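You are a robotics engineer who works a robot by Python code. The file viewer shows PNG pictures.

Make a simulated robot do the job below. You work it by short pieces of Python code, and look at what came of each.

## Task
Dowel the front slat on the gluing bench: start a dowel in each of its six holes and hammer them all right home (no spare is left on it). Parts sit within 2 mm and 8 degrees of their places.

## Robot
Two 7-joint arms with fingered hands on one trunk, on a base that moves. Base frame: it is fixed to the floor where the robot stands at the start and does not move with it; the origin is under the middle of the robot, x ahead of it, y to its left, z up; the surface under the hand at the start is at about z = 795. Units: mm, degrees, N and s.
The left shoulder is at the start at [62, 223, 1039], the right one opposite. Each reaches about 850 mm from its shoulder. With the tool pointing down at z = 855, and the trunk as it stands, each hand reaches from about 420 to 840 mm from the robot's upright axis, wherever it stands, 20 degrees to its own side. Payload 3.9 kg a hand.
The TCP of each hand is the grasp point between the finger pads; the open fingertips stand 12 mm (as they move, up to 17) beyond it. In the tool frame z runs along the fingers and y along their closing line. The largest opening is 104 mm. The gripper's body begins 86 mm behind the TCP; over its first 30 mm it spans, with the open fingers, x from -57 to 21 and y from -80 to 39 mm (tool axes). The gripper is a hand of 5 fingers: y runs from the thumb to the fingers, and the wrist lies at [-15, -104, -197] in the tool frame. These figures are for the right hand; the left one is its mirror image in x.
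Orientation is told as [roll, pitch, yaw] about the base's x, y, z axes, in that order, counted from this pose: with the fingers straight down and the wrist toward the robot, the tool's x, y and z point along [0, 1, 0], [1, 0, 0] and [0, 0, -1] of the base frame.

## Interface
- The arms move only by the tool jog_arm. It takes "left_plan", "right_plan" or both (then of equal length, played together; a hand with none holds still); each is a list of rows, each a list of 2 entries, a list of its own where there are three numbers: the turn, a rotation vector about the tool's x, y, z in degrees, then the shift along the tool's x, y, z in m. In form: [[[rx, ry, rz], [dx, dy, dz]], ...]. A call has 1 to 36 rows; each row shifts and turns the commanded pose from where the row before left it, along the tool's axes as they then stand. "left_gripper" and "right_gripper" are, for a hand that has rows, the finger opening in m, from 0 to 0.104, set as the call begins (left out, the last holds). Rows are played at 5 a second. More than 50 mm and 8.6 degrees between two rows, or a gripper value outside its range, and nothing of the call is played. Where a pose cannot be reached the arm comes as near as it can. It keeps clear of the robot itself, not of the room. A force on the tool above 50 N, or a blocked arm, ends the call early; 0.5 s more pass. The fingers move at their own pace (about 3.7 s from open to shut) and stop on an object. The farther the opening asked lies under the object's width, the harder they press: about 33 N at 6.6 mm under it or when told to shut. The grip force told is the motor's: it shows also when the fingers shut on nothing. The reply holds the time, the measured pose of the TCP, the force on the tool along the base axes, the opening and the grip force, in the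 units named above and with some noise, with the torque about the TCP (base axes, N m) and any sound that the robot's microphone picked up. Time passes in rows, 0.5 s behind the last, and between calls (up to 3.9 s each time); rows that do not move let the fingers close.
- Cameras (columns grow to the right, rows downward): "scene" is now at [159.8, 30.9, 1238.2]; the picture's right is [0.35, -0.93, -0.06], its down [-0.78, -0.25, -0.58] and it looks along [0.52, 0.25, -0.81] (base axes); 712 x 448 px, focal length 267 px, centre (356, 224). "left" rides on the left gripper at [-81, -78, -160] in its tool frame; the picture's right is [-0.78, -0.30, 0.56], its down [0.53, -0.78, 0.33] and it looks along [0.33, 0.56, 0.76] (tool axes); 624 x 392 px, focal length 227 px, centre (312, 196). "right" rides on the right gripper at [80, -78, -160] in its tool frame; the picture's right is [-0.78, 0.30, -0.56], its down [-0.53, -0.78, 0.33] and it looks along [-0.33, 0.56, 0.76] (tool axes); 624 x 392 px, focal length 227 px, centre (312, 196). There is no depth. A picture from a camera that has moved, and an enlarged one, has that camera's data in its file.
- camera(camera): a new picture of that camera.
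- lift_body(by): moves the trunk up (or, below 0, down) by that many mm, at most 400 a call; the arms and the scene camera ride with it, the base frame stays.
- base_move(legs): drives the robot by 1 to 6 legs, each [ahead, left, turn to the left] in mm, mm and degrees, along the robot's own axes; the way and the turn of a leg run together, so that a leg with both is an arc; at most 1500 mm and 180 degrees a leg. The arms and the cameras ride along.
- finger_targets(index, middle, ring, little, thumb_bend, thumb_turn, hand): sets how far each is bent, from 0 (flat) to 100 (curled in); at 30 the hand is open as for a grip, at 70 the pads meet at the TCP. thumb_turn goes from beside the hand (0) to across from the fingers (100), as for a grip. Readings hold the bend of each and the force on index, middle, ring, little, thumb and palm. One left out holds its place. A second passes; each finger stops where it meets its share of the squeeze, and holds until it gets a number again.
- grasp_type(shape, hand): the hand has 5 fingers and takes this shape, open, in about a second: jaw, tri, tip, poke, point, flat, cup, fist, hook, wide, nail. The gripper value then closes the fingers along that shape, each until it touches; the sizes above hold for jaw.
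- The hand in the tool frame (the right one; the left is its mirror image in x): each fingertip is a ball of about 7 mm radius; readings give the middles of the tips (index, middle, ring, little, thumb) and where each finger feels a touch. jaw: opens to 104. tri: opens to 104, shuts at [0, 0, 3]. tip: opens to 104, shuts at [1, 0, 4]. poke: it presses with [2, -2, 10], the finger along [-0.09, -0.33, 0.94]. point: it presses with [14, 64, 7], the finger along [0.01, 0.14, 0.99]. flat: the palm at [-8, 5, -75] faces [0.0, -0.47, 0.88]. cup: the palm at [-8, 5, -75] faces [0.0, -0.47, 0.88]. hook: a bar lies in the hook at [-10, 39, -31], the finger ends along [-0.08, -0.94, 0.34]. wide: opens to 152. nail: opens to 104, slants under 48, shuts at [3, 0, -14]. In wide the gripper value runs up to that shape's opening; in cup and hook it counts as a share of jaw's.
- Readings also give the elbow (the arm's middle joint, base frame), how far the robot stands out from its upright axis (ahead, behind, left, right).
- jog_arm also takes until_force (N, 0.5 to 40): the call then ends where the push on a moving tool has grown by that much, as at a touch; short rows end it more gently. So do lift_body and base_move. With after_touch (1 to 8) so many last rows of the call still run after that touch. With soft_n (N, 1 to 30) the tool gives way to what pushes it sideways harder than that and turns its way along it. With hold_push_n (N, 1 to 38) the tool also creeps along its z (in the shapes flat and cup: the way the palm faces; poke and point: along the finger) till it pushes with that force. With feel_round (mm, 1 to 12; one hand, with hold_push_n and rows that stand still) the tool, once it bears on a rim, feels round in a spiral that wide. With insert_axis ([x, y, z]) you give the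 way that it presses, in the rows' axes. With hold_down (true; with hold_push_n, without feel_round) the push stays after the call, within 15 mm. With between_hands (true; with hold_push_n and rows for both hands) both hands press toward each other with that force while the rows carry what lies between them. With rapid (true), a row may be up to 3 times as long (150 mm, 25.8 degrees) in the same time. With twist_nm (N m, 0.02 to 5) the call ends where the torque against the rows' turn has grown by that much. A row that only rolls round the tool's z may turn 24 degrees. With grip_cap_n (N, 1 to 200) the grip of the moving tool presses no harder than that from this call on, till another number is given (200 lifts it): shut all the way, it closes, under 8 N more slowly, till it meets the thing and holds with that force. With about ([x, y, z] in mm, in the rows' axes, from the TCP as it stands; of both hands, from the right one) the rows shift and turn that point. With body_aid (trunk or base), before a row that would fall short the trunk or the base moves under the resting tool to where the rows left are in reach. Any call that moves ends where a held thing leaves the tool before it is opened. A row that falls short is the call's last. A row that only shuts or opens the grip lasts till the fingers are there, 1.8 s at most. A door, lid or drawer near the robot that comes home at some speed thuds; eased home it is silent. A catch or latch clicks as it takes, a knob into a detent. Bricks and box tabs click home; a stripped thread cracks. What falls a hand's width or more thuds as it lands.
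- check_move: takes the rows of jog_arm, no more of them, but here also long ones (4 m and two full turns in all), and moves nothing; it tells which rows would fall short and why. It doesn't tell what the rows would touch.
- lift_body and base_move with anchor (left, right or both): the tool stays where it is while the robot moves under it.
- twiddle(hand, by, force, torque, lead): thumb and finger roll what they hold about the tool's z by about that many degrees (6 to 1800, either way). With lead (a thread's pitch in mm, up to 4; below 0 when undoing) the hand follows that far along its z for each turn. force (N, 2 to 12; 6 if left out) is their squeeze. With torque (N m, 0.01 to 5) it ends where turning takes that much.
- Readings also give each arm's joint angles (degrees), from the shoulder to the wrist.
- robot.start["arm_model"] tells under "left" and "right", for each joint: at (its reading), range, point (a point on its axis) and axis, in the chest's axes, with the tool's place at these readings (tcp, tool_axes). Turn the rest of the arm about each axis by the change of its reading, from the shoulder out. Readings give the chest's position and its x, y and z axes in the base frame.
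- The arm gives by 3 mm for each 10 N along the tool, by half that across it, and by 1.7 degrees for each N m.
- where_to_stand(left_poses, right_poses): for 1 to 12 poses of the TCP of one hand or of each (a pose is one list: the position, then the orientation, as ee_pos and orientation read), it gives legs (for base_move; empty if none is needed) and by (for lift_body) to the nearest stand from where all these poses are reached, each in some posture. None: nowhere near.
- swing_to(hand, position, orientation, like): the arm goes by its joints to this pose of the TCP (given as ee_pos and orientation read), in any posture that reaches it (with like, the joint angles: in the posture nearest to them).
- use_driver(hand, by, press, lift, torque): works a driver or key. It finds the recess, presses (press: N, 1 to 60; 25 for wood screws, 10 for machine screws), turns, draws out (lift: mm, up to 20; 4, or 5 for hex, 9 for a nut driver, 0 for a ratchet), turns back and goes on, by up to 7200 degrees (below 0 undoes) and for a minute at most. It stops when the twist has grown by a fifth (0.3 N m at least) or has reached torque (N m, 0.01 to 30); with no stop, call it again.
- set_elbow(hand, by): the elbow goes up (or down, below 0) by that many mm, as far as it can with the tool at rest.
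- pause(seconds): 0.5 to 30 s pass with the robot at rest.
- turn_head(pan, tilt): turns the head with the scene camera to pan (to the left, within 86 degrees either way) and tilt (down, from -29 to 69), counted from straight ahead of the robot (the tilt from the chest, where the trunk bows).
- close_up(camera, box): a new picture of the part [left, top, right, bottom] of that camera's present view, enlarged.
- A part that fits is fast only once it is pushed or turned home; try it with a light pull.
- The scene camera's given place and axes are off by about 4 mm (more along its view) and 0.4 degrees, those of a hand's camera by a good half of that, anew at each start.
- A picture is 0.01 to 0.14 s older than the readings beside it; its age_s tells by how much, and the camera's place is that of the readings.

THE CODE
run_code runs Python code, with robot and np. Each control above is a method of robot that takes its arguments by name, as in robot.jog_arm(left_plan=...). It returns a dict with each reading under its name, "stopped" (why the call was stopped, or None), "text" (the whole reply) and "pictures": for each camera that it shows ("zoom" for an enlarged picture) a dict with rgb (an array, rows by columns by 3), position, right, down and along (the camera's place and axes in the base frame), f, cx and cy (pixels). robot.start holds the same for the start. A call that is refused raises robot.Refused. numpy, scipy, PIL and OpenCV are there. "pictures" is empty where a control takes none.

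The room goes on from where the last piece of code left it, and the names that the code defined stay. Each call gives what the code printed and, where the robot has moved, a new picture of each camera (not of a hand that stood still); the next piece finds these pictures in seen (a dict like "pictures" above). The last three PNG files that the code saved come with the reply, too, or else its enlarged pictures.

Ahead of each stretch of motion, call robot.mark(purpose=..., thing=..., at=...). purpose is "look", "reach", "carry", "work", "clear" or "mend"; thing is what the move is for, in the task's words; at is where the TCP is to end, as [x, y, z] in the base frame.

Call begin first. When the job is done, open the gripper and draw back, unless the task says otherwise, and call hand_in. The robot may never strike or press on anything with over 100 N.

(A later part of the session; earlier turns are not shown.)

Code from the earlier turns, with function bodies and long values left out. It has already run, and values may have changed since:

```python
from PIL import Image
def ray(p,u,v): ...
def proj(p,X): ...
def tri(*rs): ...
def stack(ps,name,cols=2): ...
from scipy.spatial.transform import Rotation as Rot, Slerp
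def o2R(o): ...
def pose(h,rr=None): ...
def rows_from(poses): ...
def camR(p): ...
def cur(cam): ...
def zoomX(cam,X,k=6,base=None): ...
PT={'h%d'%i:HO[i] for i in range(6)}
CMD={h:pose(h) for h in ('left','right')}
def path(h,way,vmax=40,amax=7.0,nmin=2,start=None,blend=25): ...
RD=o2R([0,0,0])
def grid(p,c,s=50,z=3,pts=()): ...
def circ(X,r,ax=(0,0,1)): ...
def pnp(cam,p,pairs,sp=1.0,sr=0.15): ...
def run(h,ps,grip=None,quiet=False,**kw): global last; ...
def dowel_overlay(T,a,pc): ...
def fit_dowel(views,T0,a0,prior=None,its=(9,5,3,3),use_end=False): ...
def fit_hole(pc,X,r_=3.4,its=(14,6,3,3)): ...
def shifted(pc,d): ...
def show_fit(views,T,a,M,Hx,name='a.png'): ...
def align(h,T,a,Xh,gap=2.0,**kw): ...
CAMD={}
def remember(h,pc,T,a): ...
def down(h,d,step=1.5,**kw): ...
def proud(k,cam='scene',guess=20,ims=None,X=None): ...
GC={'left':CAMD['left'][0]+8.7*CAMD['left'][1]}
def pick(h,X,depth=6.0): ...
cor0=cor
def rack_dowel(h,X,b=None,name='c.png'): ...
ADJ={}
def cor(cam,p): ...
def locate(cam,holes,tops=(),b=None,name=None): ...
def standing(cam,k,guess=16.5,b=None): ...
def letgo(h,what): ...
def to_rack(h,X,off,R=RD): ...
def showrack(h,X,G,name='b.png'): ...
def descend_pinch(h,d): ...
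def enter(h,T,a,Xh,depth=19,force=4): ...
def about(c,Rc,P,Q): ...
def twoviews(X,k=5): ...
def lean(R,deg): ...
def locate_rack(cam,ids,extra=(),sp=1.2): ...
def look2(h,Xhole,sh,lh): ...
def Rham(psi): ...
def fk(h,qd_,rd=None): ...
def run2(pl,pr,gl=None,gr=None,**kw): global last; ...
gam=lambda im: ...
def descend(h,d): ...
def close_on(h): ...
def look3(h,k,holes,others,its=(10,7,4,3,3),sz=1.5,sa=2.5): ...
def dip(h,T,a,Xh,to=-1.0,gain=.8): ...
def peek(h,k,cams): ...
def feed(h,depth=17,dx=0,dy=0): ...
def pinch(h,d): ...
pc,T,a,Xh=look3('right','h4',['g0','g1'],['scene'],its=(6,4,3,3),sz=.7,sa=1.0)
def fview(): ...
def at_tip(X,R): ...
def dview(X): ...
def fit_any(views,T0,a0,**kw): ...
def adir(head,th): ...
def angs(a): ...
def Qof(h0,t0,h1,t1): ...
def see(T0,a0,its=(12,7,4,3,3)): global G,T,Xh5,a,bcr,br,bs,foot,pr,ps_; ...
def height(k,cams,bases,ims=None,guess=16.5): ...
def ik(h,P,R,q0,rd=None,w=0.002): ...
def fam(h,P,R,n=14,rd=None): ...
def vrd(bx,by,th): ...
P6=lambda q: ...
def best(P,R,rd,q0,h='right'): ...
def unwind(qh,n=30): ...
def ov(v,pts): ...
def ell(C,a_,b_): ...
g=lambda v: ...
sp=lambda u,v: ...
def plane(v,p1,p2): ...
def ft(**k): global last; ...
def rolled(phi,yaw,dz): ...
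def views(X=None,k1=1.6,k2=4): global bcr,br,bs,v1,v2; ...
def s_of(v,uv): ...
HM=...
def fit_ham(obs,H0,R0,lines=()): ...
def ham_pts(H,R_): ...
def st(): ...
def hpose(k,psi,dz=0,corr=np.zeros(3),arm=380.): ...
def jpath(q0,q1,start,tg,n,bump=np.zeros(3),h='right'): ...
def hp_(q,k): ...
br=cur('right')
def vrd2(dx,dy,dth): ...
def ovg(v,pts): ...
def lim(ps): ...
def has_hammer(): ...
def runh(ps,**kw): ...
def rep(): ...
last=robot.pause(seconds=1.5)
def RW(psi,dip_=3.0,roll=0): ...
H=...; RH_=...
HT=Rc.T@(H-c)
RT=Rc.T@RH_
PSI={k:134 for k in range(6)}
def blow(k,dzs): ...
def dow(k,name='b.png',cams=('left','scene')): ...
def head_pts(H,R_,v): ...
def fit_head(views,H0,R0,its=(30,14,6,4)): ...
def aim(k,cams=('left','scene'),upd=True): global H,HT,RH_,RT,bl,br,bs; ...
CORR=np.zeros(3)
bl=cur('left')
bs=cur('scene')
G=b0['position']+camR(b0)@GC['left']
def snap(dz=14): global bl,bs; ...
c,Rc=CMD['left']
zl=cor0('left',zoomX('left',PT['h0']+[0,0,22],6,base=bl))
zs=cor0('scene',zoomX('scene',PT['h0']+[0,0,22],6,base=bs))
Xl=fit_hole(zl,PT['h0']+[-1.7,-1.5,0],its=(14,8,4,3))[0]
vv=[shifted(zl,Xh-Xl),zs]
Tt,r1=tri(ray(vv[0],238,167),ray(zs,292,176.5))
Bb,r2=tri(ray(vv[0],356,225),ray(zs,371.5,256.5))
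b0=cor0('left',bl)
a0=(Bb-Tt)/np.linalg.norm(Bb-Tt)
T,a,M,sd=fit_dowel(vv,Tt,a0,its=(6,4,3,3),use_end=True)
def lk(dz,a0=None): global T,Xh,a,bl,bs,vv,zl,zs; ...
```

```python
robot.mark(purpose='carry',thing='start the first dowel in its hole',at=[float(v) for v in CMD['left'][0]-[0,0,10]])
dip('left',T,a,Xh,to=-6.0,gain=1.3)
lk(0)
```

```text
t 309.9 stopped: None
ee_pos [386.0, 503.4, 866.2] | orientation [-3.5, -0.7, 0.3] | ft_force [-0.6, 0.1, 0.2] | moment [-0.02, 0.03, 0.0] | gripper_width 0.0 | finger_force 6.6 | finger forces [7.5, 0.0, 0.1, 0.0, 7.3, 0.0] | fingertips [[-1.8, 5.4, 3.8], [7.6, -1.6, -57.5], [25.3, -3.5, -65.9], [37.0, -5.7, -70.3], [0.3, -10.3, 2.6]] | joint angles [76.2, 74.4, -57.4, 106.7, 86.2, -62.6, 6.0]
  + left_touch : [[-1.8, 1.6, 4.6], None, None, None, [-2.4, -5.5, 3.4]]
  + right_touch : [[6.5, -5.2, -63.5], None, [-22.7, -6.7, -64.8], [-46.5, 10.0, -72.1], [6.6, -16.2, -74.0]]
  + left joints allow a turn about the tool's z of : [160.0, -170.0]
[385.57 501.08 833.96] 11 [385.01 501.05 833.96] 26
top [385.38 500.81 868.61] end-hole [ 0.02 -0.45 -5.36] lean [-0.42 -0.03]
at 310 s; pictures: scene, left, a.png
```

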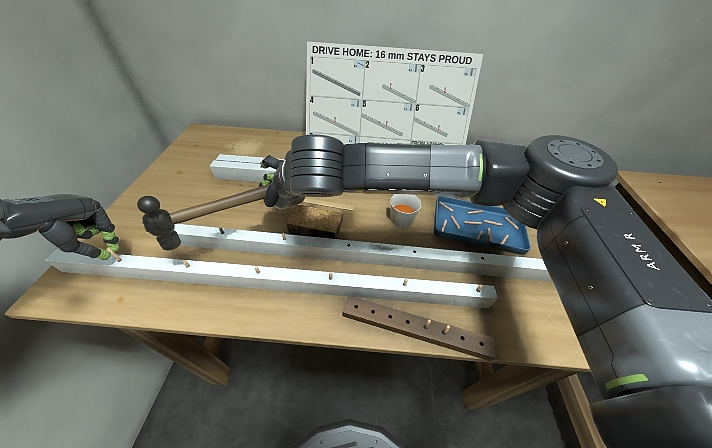

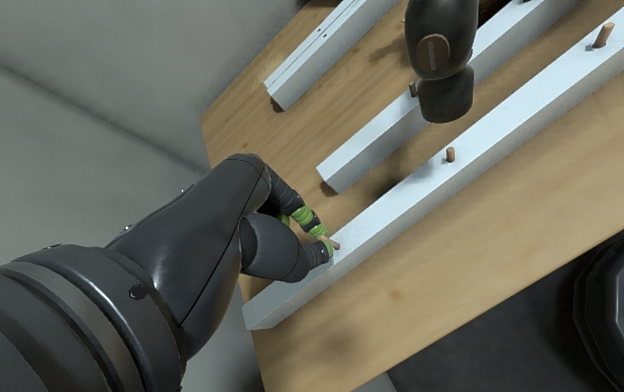

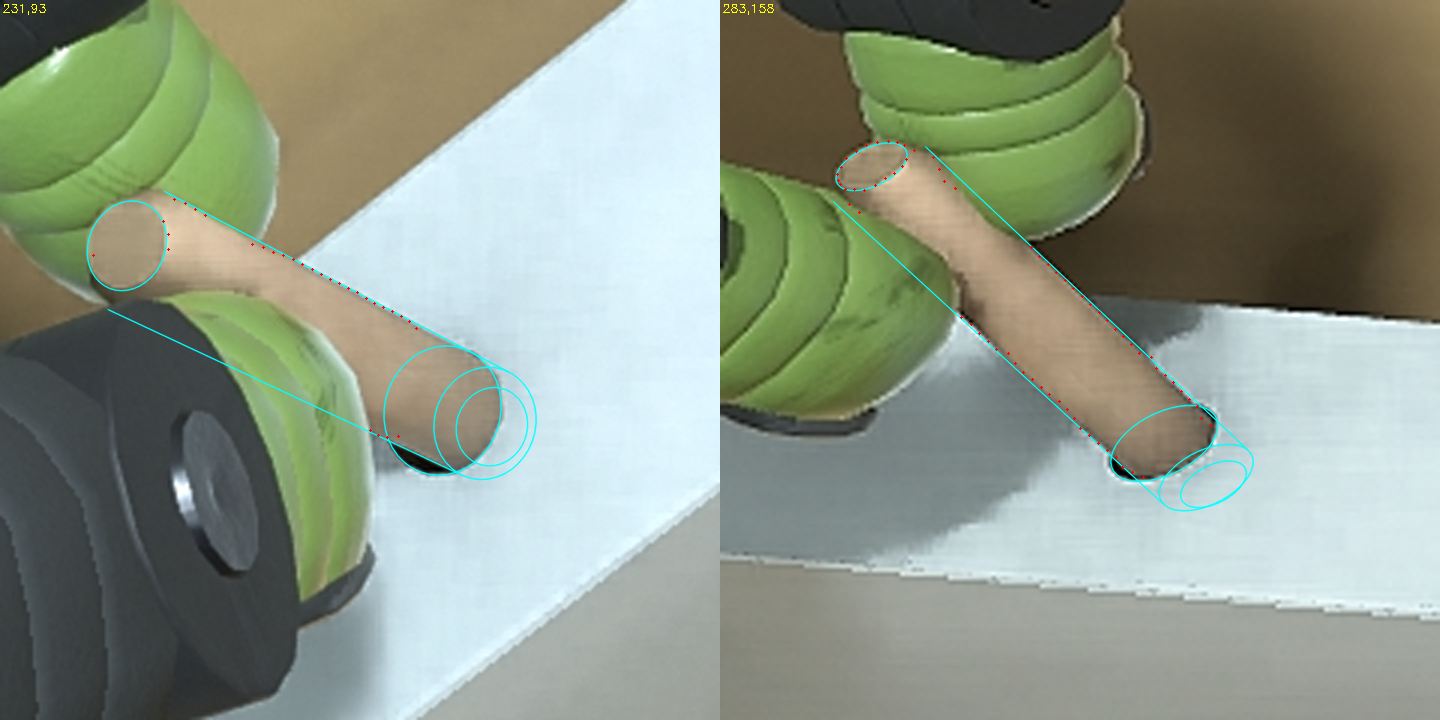

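```python
letgo('left','first dowel')
PT['h0']=Xh.copy()
stack(snap(14),'a.png',2)
```

```text
[0.0, 0.0, 0.0, 0.0, 0.1, 0.0] [0.4, -0.5, -0.3] []
at 312 s; pictures: scene, left, a.png
```

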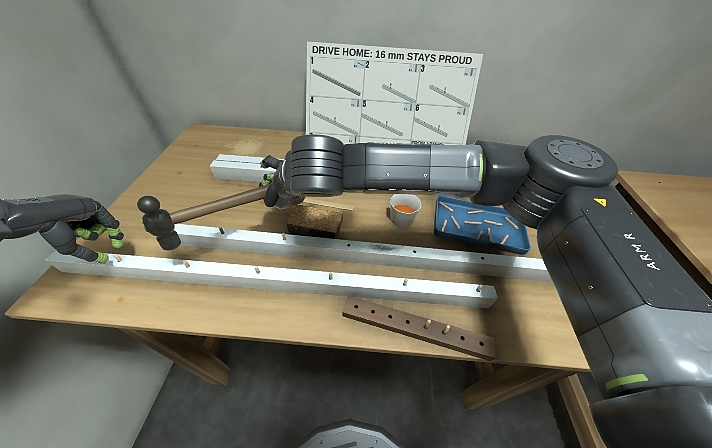

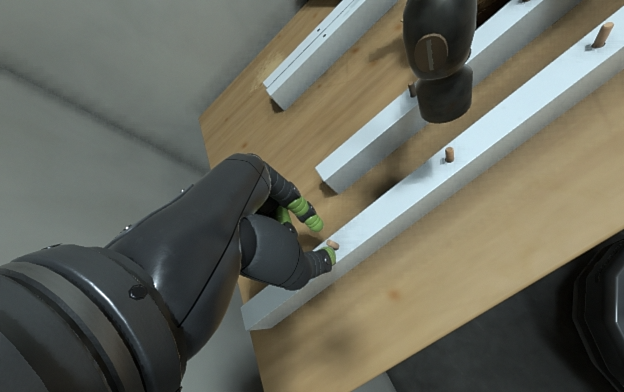

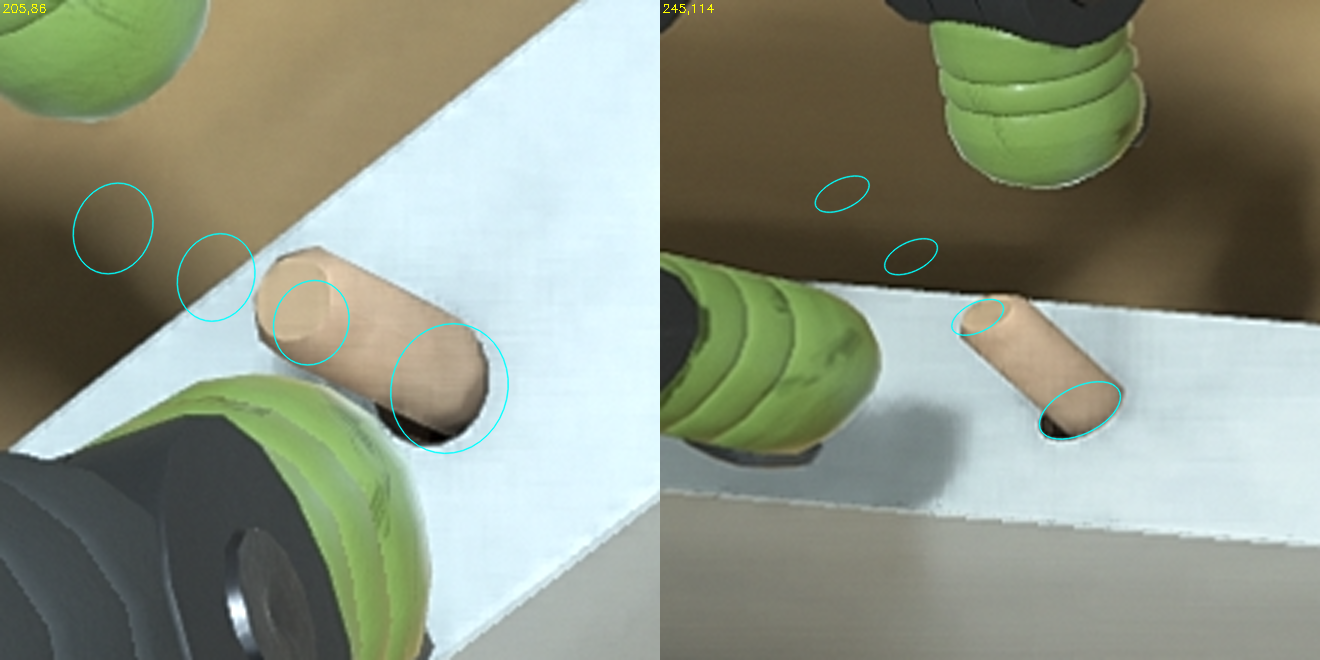

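```python
aim(1)
def rimfit(k,cam='scene',b=None):
    z=cor0(cam,zoomX(cam,PT['h%d'%k]+[0,0,8],6,base=b or {'left':bl,'scene':bs,'right':br}[cam]));return z
ims=[]
for k in range(6):
    z=rimfit(k);ims.append(grid(z,proj(z,PT['h%d'%k]+[0,0,8]),40,5,[proj(z,circ(PT['h%d'%k],3.4)),proj(z,circ(PT['h%d'%k]+[0,0,16],2.1))]))
stack(ims,'c.png',3);dow(1)
PSI.update({0:140,1:140})
def blowp(k,dzs,arm=300.): return [CMD['right']]+[hpose(k,PSI[k],d,CORR,arm) for d in dzs]
ps=blowp(1,[80,130,165,165,88,-45,-15,30,45]);print(lim(ps))
print(robot.check_move(right_plan=rows_from(ps))['text'].split('\n')[0])
for q in ps: print(np.round(hp_(q,'face')),np.round(hp_(q,'ball')),np.round(hp_(q,'butt')),[np.round(q[0]+q[1]@v) for v in ([-10,40,-30],[-50,36,-75])])
print(cor0('left',bl)['position'])
```

```text
head moved [ 1.45  1.2  -0.17  2.71] n [np.int64(6), np.int64(44)] face [407.98 379.03 894.71] normal [-0.08  0.01 -1.  ]
(9, np.float64(25.36631471748061), np.float64(46.47720194461525))
every row is in reach
[408. 379. 895.] [415. 378. 980.] [598. 186. 927.] [array([585., 280., 884.]), array([526., 272., 894.])]
[413. 376. 929.] [ 427.  364. 1013.] [622. 200. 921.] [array([597., 297., 892.]), array([540., 282., 906.])]
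[424. 366. 977.] [ 448.  346. 1056.] [629. 194. 924.] [array([601., 294., 909.]), array([546., 277., 928.])]
[ 436.  357. 1009.] [ 467.  331. 1084.] [634. 190. 925.] [array([606., 290., 920.]), array([553., 272., 942.])]
[ 436.  357. 1009.] [ 467.  331. 1084.] [634. 190. 925.] [array([606., 290., 920.]), array([553., 272., 942.])]
[414. 374. 937.] [ 430.  361. 1020.] [623. 199. 922.] [array([597., 297., 895.]), array([541., 282., 910.])]
[412. 376. 805.] [399. 387. 889.] [606. 214. 908.] [array([595., 299., 849.]), array([536., 285., 848.])]
[409. 379. 835.] [402. 385. 920.] [609. 211. 912.] [array([594., 299., 859.]), array([535., 286., 862.])]
[408. 380. 880.] [411. 377. 965.] [615. 206. 917.] [array([594., 299., 875.]), array([536., 285., 883.])]
[409. 379. 895.] [415. 374. 980.] [617. 204. 919.] [array([595., 299., 880.]), array([537., 285., 890.])]
[ 307.78  434.13 1028.78]
at 312 s; pictures: scene, a.png, c.png, b.png
```

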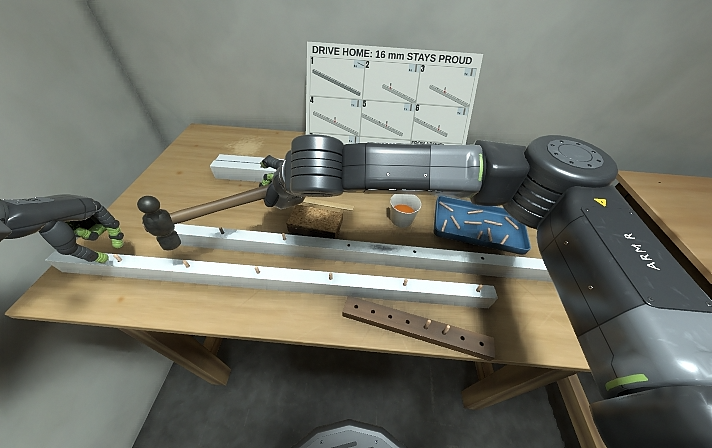

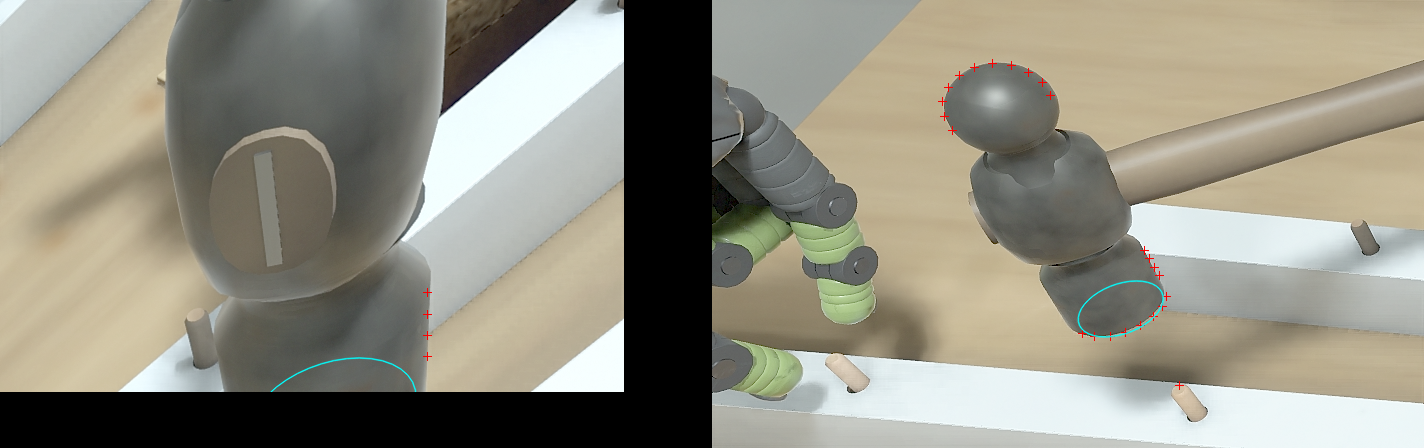

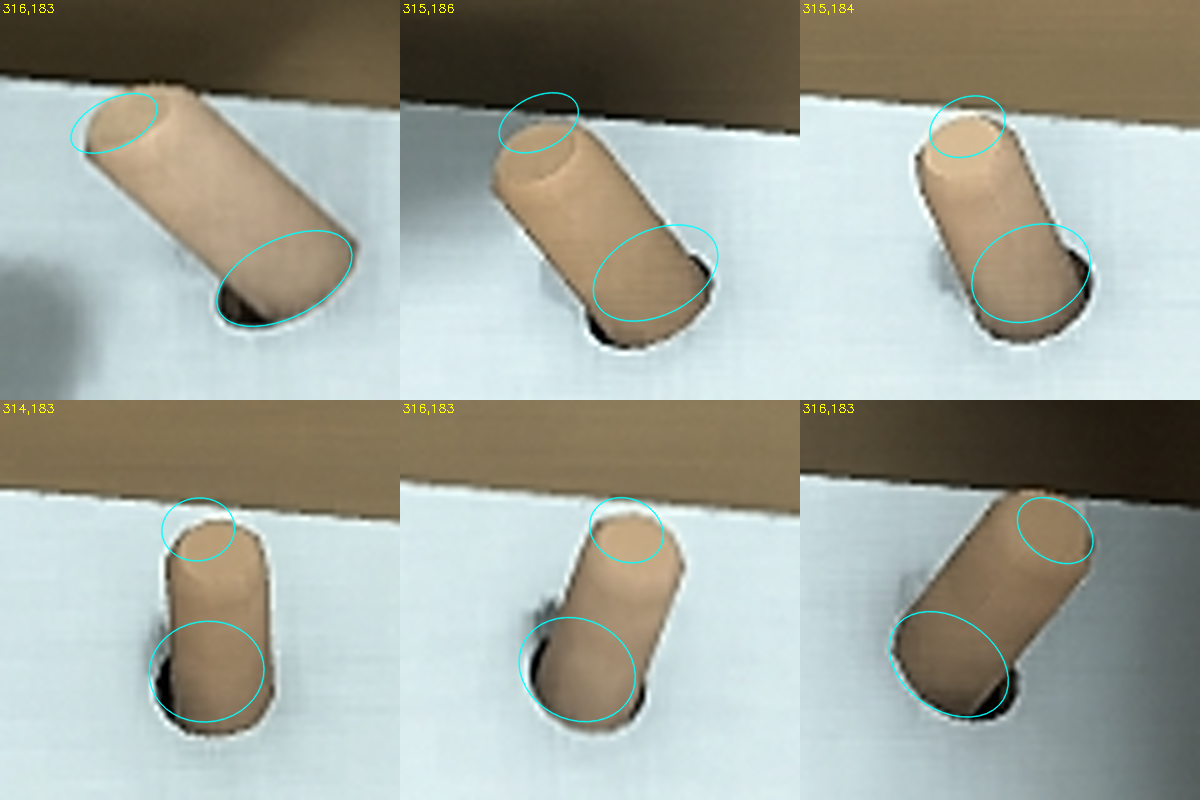

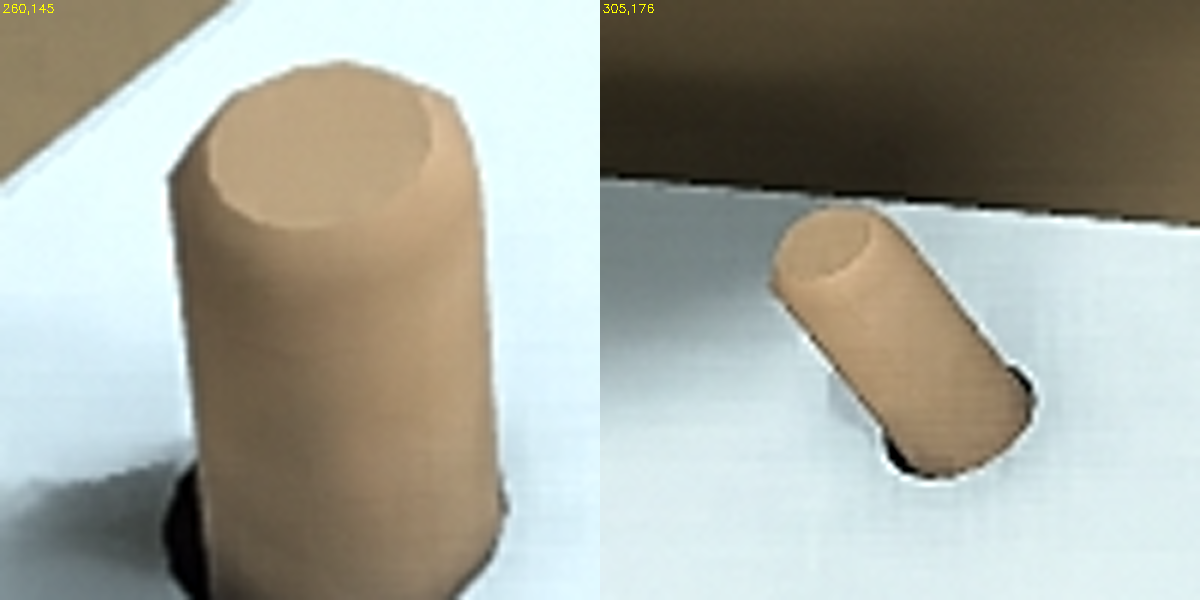

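```python
for k,d in zip(range(1,6),((-1.7,-.9),(-1.3,-.8),(-.9,-.8),(-.5,-.7),(0,-.7))): PT['h%d'%k]=PT['h%d'%k]+[*d,0]
def blow(k,dzs,arm=300.):
    robot.mark(purpose='work',thing='hammer dowel %d home'%(k+1),at=[float(v) for v in hpose(k,PSI[k],0,CORR)[0]])
    run('right',blowp(k,dzs,arm),rapid=True)
    print([l for l in last['text'].split('\n') if not l.startswith(('left','right','chest','trunk','robot x','stands','head'))])
CORR=2*RW(140)[:,0]
before=np.array(Image.open('b.png'))
blow(1,[80,130,165,165,88,-45,-15,30,45])
aim(1);dow(1);stack([before,np.array(Image.open('b.png'))],'b.png',1)
```

```text
t 313.9 stopped: None
ee_pos [619.6, 311.2, 919.4] | orientation [-84.0, 81.5, 150.6] | ft_force [-0.2, 0.1, -4.1] | moment [-0.19, -0.77, -0.01] | gripper_width 46.1 | finger_force 26.1 | finger forces [1.1, 0.0, 12.7, 8.6, 11.5, 19.1] | fingertips [[5.4, -4.7, -58.6], [-9.1, -7.2, -56.2], [-22.1, -6.8, -60.7], [-29.2, -20.0, -64.2], [-21.8, -12.0, -3.1]] | joint angles [98.3, 21.5, -89.6, 96.8, -132.1, 52.2, 64.8]
  + right_touch : [[4.0, -5.1, -64.3], None, [-21.8, -5.7, -64.6], [-45.3, 10.1, -70.9], [6.0, -16.6, -73.6]]
  + right joints allow a turn about the tool's z of : [170.0, -120.0]
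['time_s: 313.9']
head moved [-3.17 -3.73  1.83 -0.5 ] n [np.int64(7), np.int64(31)] face [402.69 376.1  896.58] normal [-0.07  0.07 -1.  ]
at 314 s; pictures: scene, right, a.png, b.png
```

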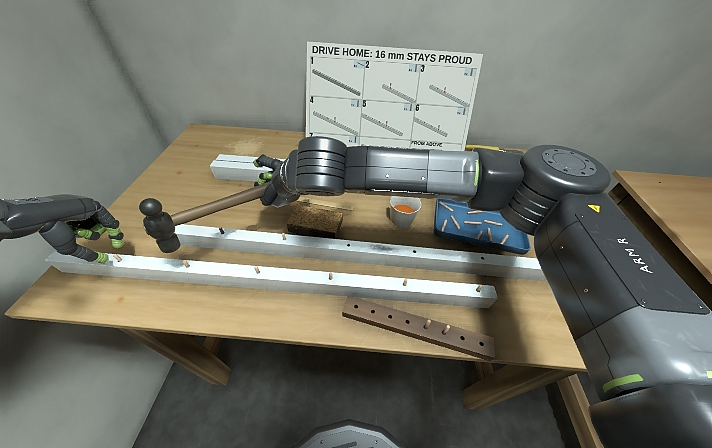

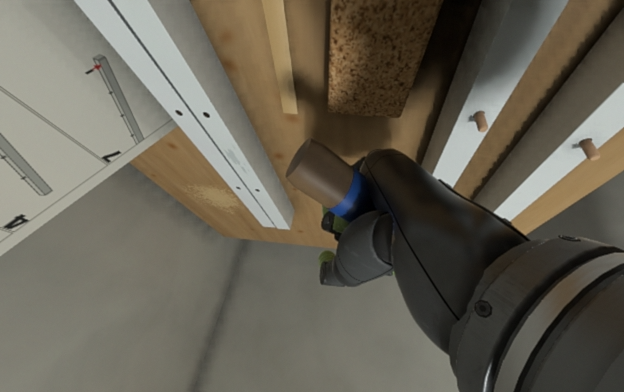

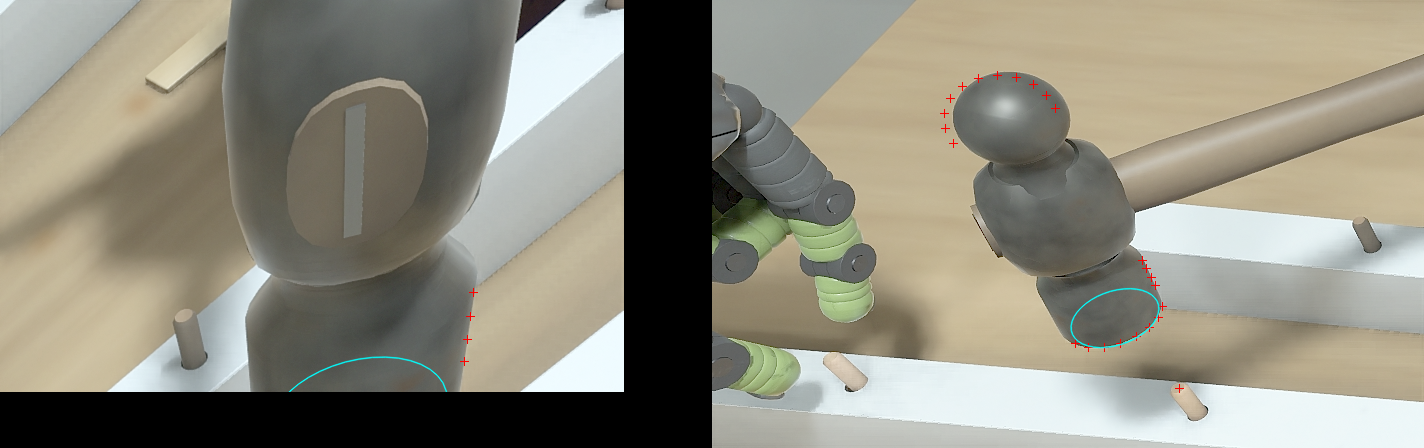

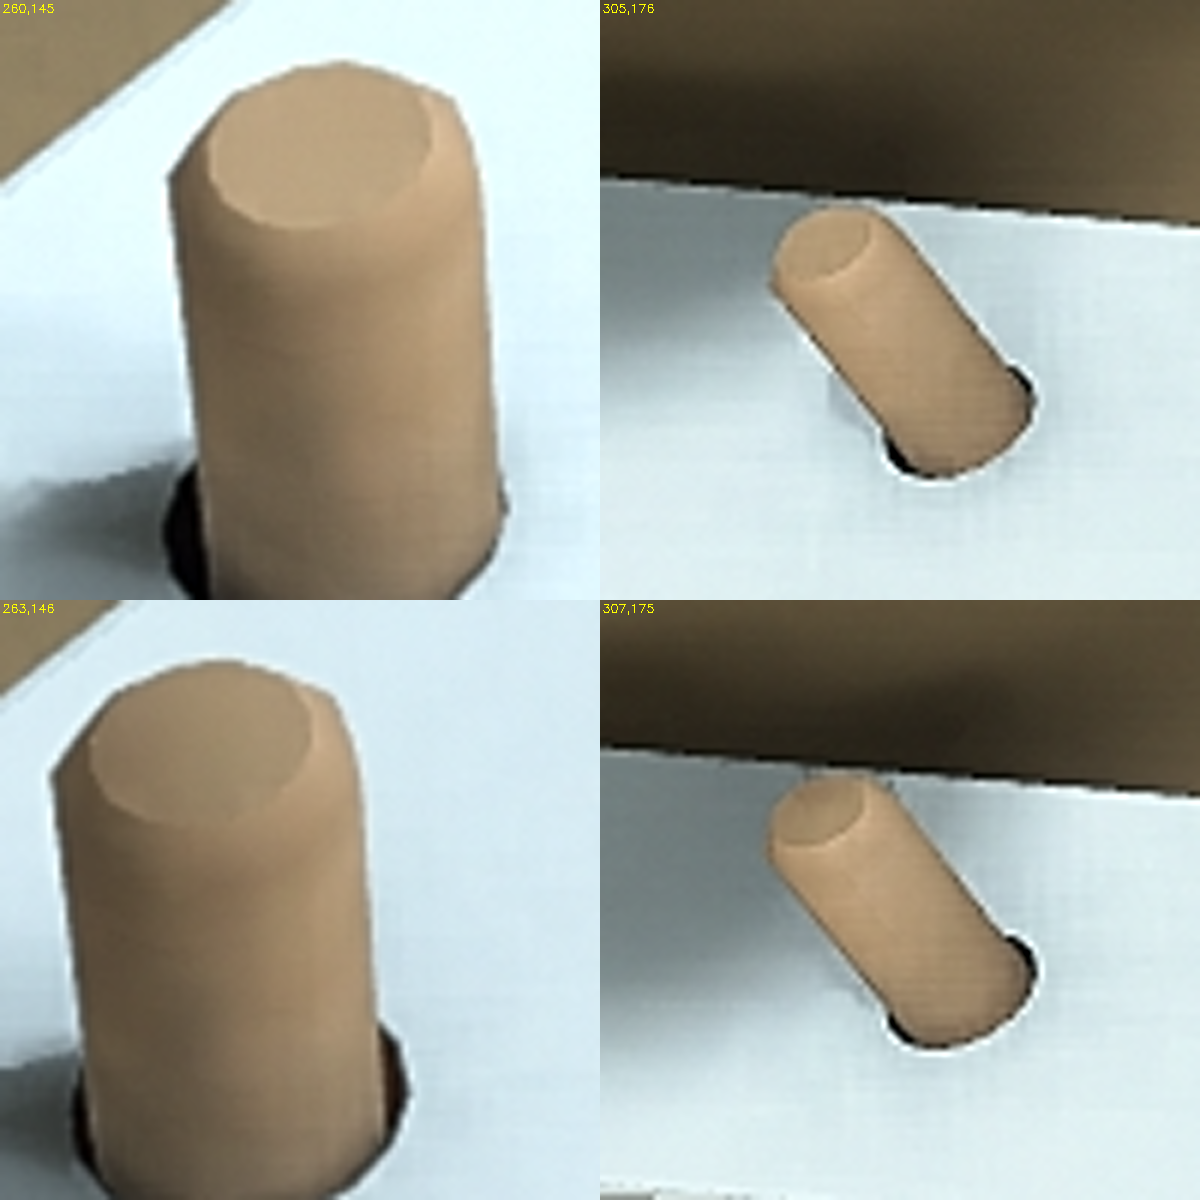

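```python
def seat(k,cams,show='c.png'):
    X=PT['h%d'%k];vv=[];ims=[]
    for cam in cams:
        z=rimfit(k,cam);Xc,n,_=fit_hole(z,X,its=(10,6,3,3));print(cam,Xc-X,n,end=' | ');vv.append(shifted(z,X-Xc))
    T0=X+[0,0,16];a0=np.array([0,0,-1.])
    T,a,M,sd=fit_dowel(vv,T0,a0,prior=lambda T,a:np.array([*((T-T0)/2),*((a-a0)*40/2)]),its=(7,4,3,3))
    print('\ntop',T-X,'at mouth',T+a*16-X,'sd',sd)
    for v in vv:
        s=int(np.linalg.norm(proj(v,X+[0,0,16])-proj(v,X))*.5+np.linalg.norm(proj(v,circ(X,4.5))-proj(v,X),axis=1).max())
        ims.append(grid(v,proj(v,X+[0,0,8]),s,max(2,300//s),[proj(v,circ(X,3.4)),proj(v,circ(T,2.1,a)),proj(v,X+[0,0,16])]+dowel_overlay(T,a,v)[3:]))
    if show: stack(ims,show,len(ims))
    return ims
_=seat(1,('left','scene'))
```

```text
left [0.46 1.52 0.  ] 26 | scene [-0.19  0.15  0.  ] 27 | 
top [-0.05  0.09 16.06] at mouth [-0.04 -0.01  0.06] sd [0.07 0.04 0.11 0.3  0.2 ]
at 314 s; pictures: c.png
```

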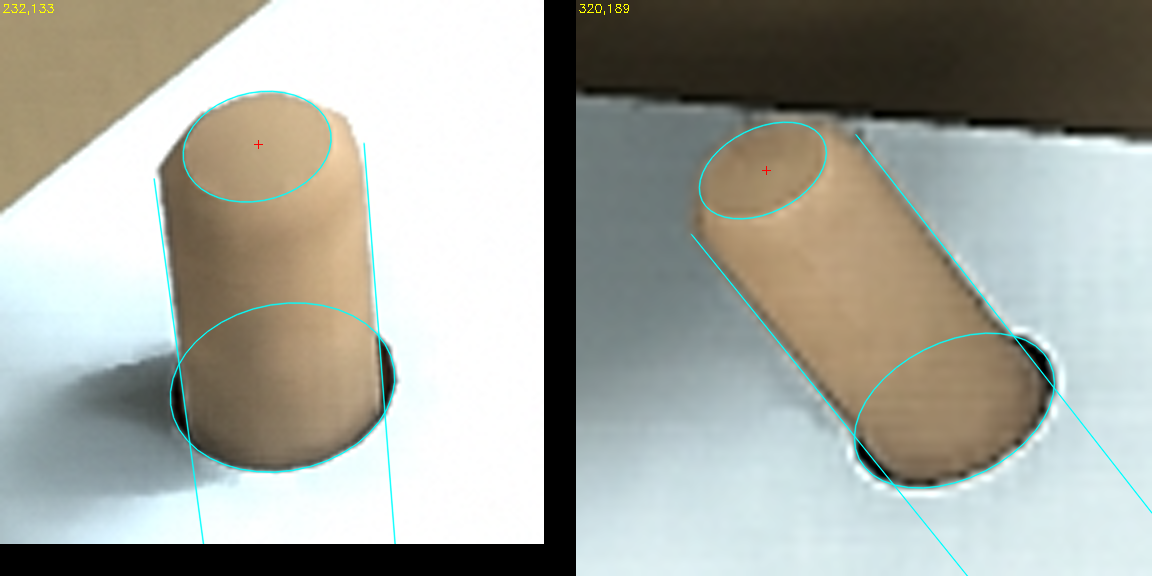

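```python
c,Rc=CMD['left'];LP=(np.array([272,545,925.]),o2R([-22,0,15]))
pl_=path('left',[(c+[-8,4,30],Rc),LP],vmax=26,blend=20)
CORR=np.zeros(3);tg=hpose(0,PSI[0],55,CORR,300.)
pr_=[CMD['right']]*2+path('right',[tg],vmax=28)
robot.mark(purpose='carry',thing='hammer to the first dowel',at=[float(v) for v in tg[0]])
run2(pl_,pr_)
def aim(k,cams=('left','scene'),upd=True):
    global bs,bl,br,H,RH_,HT,RT
    br=cur('right');bs=cur('scene');bl=cur('left');c,Rc=CMD['right'];H0=c+Rc@HT;R0=Rc@RT
    kl=float(np.clip(((H0-bl['position'])@bl['along'])/75,1.2,6));vv=[]
    for cam,kk,b in (('left',kl,bl),('scene',5,bs)):
        v=zoomX(cam,H0+[0,0,-10],kk,base=b) if cam in cams else None
        if v is not None: vv.append(cor0(cam,v))
    H,RH_,x,M=fit_head(vv,H0,R0,its=(30,20,12,6,4));print('head moved',x,'n',[m[1].sum() for m in M],'face',H+RH_@HM['face'],'normal',RH_[:,1])
    if upd: HT=Rc.T@(H-c);RT=Rc.T@RH_
    stack([ovg(v,list(head_pts(H,RH_,v)[0][::2])+[circ(H+RH_@HM['face'],12.1,RH_[:,1]),PT['h%d'%k]+[0,0,16],H-120*RH_[:,0]]) for v in vv],'a.png',2)
aim(0);_=seat(0,('left','scene'))
```

```text
t 316.0 stopped: None
ee_pos [272.4, 545.8, 925.1] | orientation [-22.3, -0.1, 15.0] | ft_force [-0.8, 0.2, -0.2] | moment [-0.02, -0.02, -0.02] | gripper_width 12.3 | finger_force 0.0 | finger forces [0.1, 0.1, 0.0, 0.0, 0.0, 0.0] | fingertips [[-0.1, 15.3, 5.2], [8.9, -3.8, -46.6], [24.8, -6.1, -55.2], [35.6, -8.5, -62.1], [0.2, -16.2, 2.4]] | joint angles [73.7, 97.6, -54.9, 105.1, 117.0, -60.3, 1.4]
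  + right_touch : [[6.9, -4.7, -64.6], None, [-22.3, -6.0, -64.0], [-46.0, 9.6, -72.2], [6.1, -16.2, -74.3]]
  + left joints allow a turn about the tool's z of : [100.0, -90.0]
  + right joints allow a turn about the tool's z of : [130.0, -110.0]
t 316.0 stopped: None
ee_pos [606.8, 436.9, 919.1] | orientation [-82.5, 79.7, 152.0] | ft_force [-0.2, -0.3, -3.7] | moment [-0.17, -0.81, -0.02] | gripper_width 46.7 | finger_force 27.0 | finger forces [0.7, 0.1, 12.4, 9.3, 11.3, 18.6] | fingertips [[6.5, -4.5, -58.0], [-9.1, -7.2, -56.2], [-22.1, -6.8, -60.7], [-29.2, -20.0, -64.2], [-21.8, -12.0, -3.1]] | joint angles [98.2, -0.7, -88.6, 68.6, -127.1, 48.3, 58.8]
  + right_touch : [[6.9, -4.7, -64.6], None, [-22.3, -6.0, -64.0], [-46.0, 9.6, -72.2], [6.1, -16.2, -74.3]]
  + left joints allow a turn about the tool's z of : [100.0, -90.0]
  + right joints allow a turn about the tool's z of : [130.0, -110.0]
head moved [ 3.91 -1.28  1.68 -1.49] n [np.int64(39), np.int64(28)] face [391.46 499.4  906.29] normal [-0.08  0.1  -0.99]
left [1.57 0.63 0.  ] 22 | scene [ 0.01 -0.12  0.  ] 16 | 
top [ 0.67 -0.39 16.06] at mouth [ 0.75 -0.22  0.06] sd [0.08 0.08 0.13 0.36 0.31]
at 316 s; pictures: scene, right, left, a.png, c.png
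```

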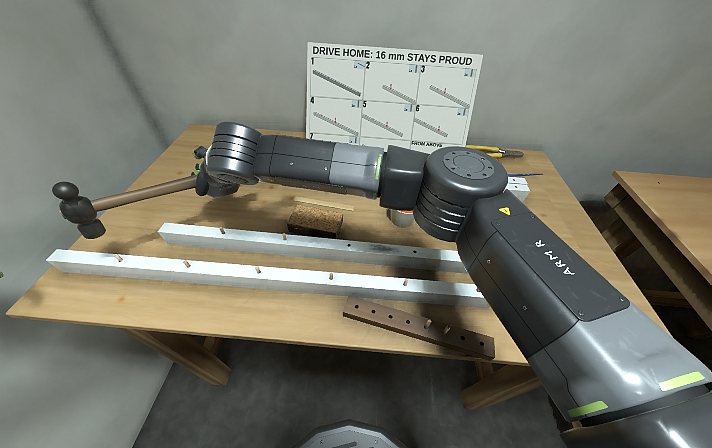

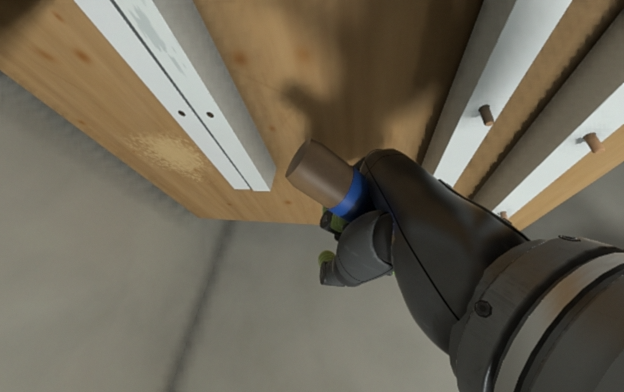

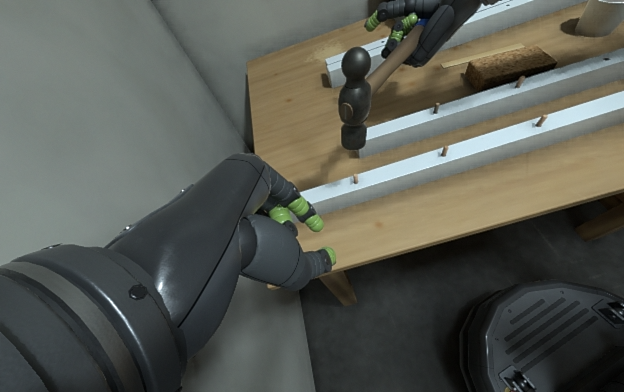

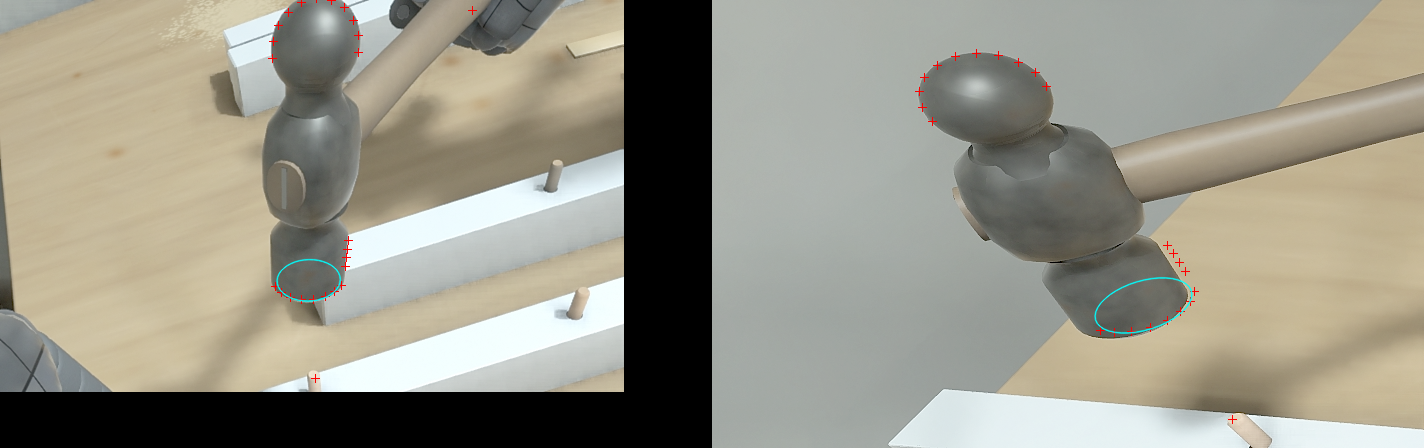

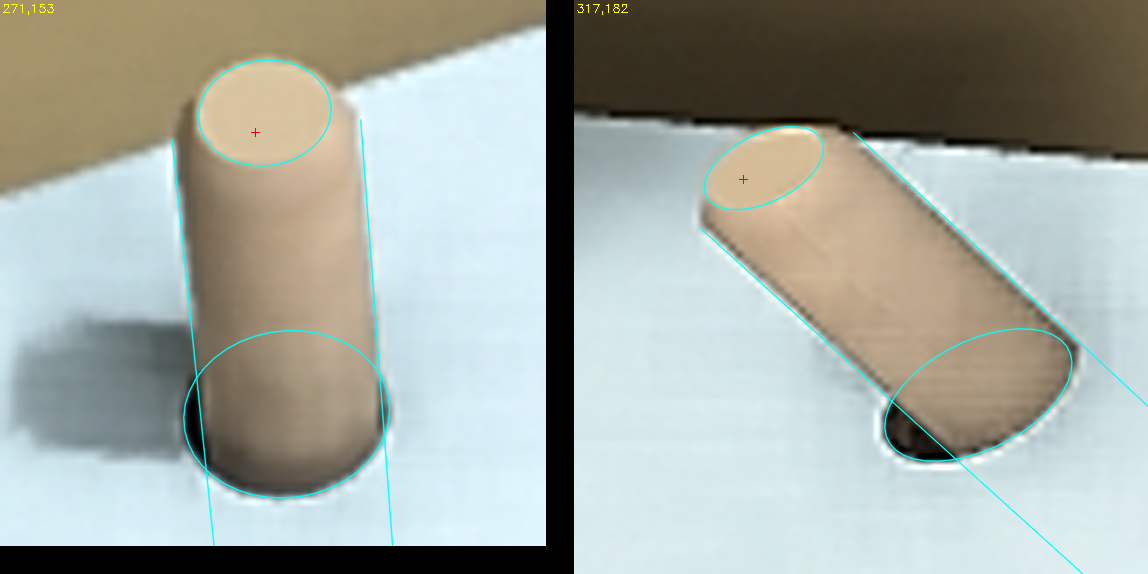

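```python
def fixyaw():
    global RT,RH_
    p,R=pose('right');u=H-(p+R@[-13.2,-5.9,-77.5]);u/=np.linalg.norm(u)
    Q=Rot.align_vectors([u],[RH_[:,0]])[0];print('axis turned',np.degrees(Q.as_rotvec()));RH_=Q.as_matrix()@RH_;RT=CMD['right'][1].T@RH_
fixyaw();aim(0)
PSI.update({0:143,2:140,3:140,4:140,5:140})
CORR=2*RW(140)[:,0]+1.0*RW(50)[:,0]
SW=[85,130,165,165,88,-45,-15,30,55]
print(lim(blowp(0,SW)));assert robot.check_move(right_plan=rows_from(blowp(0,SW)))['text'].startswith('every')
blow(0,SW)
aim(0);_=seat(0,('left','scene'))
```

```text
axis turned [0.72 0.02 4.07]
head moved [-0.27 -0.11  0.49  0.05] n [np.int64(46), np.int64(28)] face [390.76 499.57 906.84] normal [-0.09  0.11 -0.99]
(9, np.float64(25.366293534009365), np.float64(44.17818242294196))
t 318.3 stopped: None
ee_pos [600.9, 435.8, 915.7] | orientation [-72.3, 79.7, 161.1] | ft_force [0.0, 0.7, -4.2] | moment [-0.2, -0.8, -0.05] | gripper_width 46.7 | finger_force 25.9 | finger forces [1.3, 0.0, 13.3, 7.6, 12.5, 17.6] | fingertips [[4.9, -5.5, -58.2], [-9.1, -7.2, -56.2], [-22.2, -4.5, -60.7], [-29.1, -19.2, -65.0], [-22.4, -13.2, -2.7]] | joint angles [97.8, -1.6, -87.7, 68.4, -127.1, 51.2, 58.7]
  + right_touch : [[4.4, -4.7, -64.5], None, [-19.8, -6.1, -64.8], [-45.7, 9.9, -71.4], [6.3, -15.6, -74.2]]
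  + right joints allow a turn about the tool's z of : [130.0, -110.0]
['time_s: 318.3']
head moved [ 0.7  -1.8  -2.14 -1.52] n [np.int64(40), np.int64(26)] face [387.4  501.26 902.49] normal [-0.09  0.1  -0.99]
left [1.66 1.17 0.  ] 25 | scene [-0.08 -0.35  0.  ] 23 | 
top [ 0.32 -0.01 16.14] at mouth [0.32 0.02 0.14] sd [0.08 0.07 0.12 0.35 0.31]
at 318 s; pictures: scene, right, a.png, c.png
```

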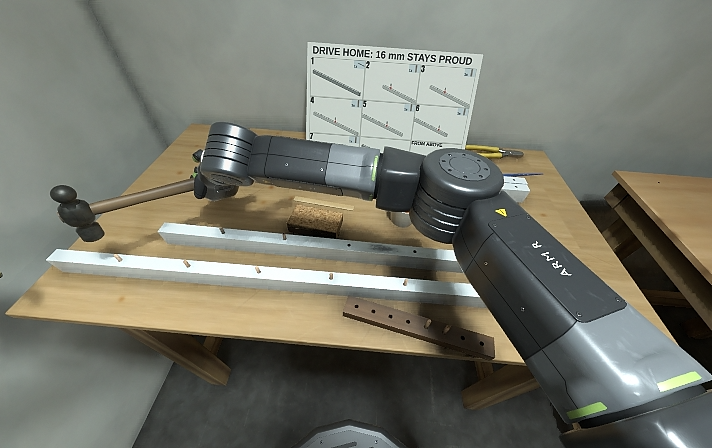

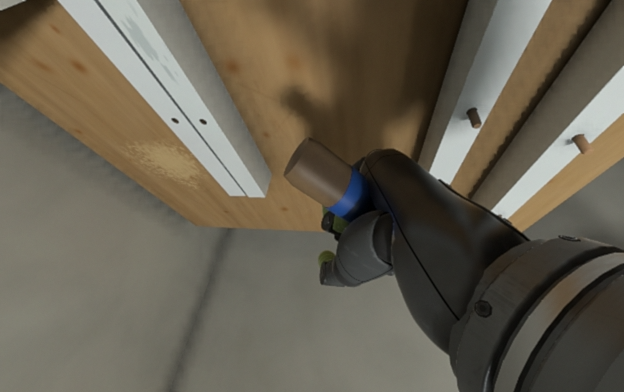

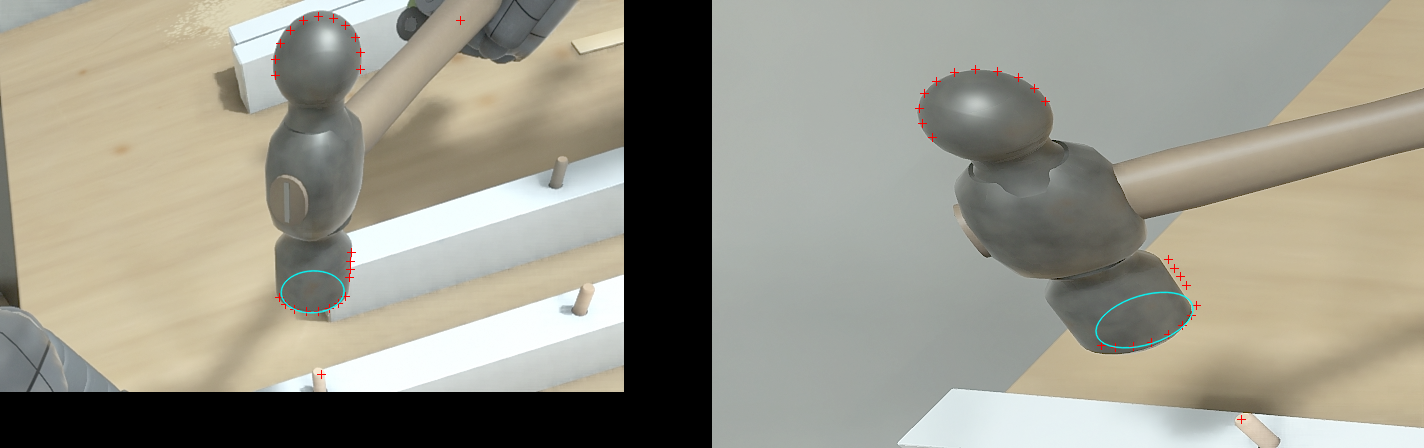

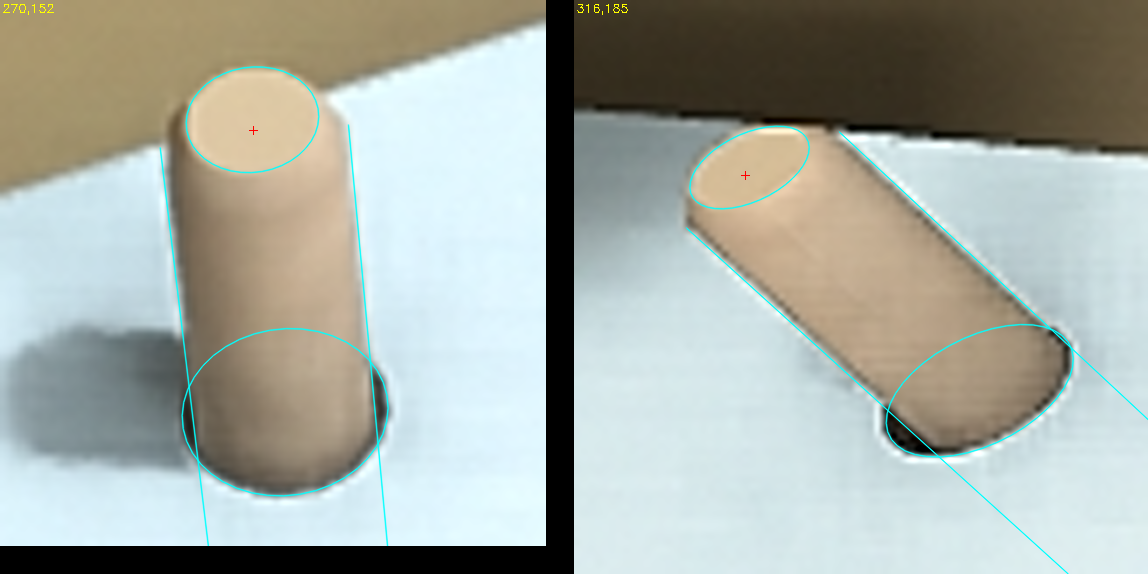

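```python
tl_=PT['h0']+[-1,2,33]
pl_=[CMD['left']]*3+path('left',[(tl_+[-12,3,25],RD),(tl_,RD)],vmax=22,blend=20)
CORR=np.zeros(3);pr_=path('right',[hpose(2,PSI[2],55,CORR,300.)],vmax=32)
robot.mark(purpose='reach',thing='first dowel, for a light pull',at=[float(v) for v in PT['h0']+[0,0,14]])
run2(pl_,pr_)
def gpos():
    global bl,bs,G,zl,zs
    bl=cur('left');bs=cur('scene');b0=cor0('left',bl)
    zl=cor0('left',zoomX('left',PT['h0']+[0,0,10],6,base=bl));z1=cor0('left',zoomX('left',PT['h1']+[0,0,10],6,base=bl));zs=cor0('scene',zoomX('scene',PT['h0']+[0,0,15],6,base=bs))
    pairs=[]
    for z,k in ((zl,'h0'),(z1,'h1')):
        Xc,n,_=fit_hole(z,PT[k],its=(14,8,4,3));print(k,Xc-PT[k],n)
        if n>=12: pairs.append((z,proj(z,Xc),PT[k]))
    ADJ.pop('left',None);x,r_=pnp('left',bl,pairs);ADJ['left']=(bl['position'].copy(),x);b0=cor('left',bl)
    G=b0['position']+camR(b0)@GC['left'];print(x,'G-hole',G-PT['h0'])
    zl=cor('left',zoomX('left',PT['h0']+[0,0,10],6,base=bl))
    stack([grid(z,proj(z,PT['h0']+[0,0,12]),110,3,[proj(z,circ(PT['h0'],3.4)),proj(z,circ(PT['h0']+[0,0,16],2.1)),proj(z,G)]) for z in (zl,zs)],'a.png',2)
gpos()
```

```text
t 320.9 stopped: None
ee_pos [384.3, 502.6, 865.4] | orientation [-0.1, 0.1, -0.1] | ft_force [-0.7, 0.1, -0.7] | moment [-0.01, 0.01, 0.02] | gripper_width 12.3 | finger_force 0.0 | finger forces [0.0, 0.1, 0.0, 0.0, 0.0, 0.1] | fingertips [[-0.1, 15.3, 5.2], [8.9, -3.8, -46.6], [24.8, -6.1, -55.2], [35.6, -8.5, -62.1], [0.2, -16.2, 2.4]] | joint angles [75.8, 74.1, -56.6, 108.9, 82.2, -64.6, 7.6]
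  + right_touch : [[5.3, -4.3, -64.2], None, [-20.2, -6.6, -65.2], [-46.3, 8.5, -72.5], [5.9, -16.7, -75.2]]
  + left joints allow a turn about the tool's z of : [170.0, -170.0]
  + right joints allow a turn about the tool's z of : [190.0, -110.0]
t 320.9 stopped: None
ee_pos [637.4, 175.2, 913.7] | orientation [-62.5, 79.1, 168.2] | ft_force [0.1, -0.3, -3.5] | moment [-0.2, -0.74, -0.01] | gripper_width 46.8 | finger_force 26.3 | finger forces [1.4, 0.0, 13.2, 7.7, 12.4, 17.4] | fingertips [[4.9, -5.5, -58.2], [-9.1, -7.2, -56.2], [-22.2, -4.5, -60.7], [-29.1, -19.2, -65.0], [-22.4, -13.2, -2.7]] | joint angles [97.7, 43.8, -87.3, 114.6, -125.3, 54.5, 60.8]
  + right_touch : [[5.3, -4.3, -64.2], None, [-20.2, -6.6, -65.2], [-46.3, 8.5, -72.5], [5.9, -16.7, -75.2]]
  + left joints allow a turn about the tool's z of : [170.0, -170.0]
  + right joints allow a turn about the tool's z of : [190.0, -110.0]
h0 [ 1.17 -0.11  0.  ] 25
h1 [0.78 0.69 0.  ] 25
[-1.31 -0.33  1.23 -0.06  0.04 -0.05] G-hole [-0.59 -1.33 30.74]
at 321 s; pictures: scene, right, left, a.png
```

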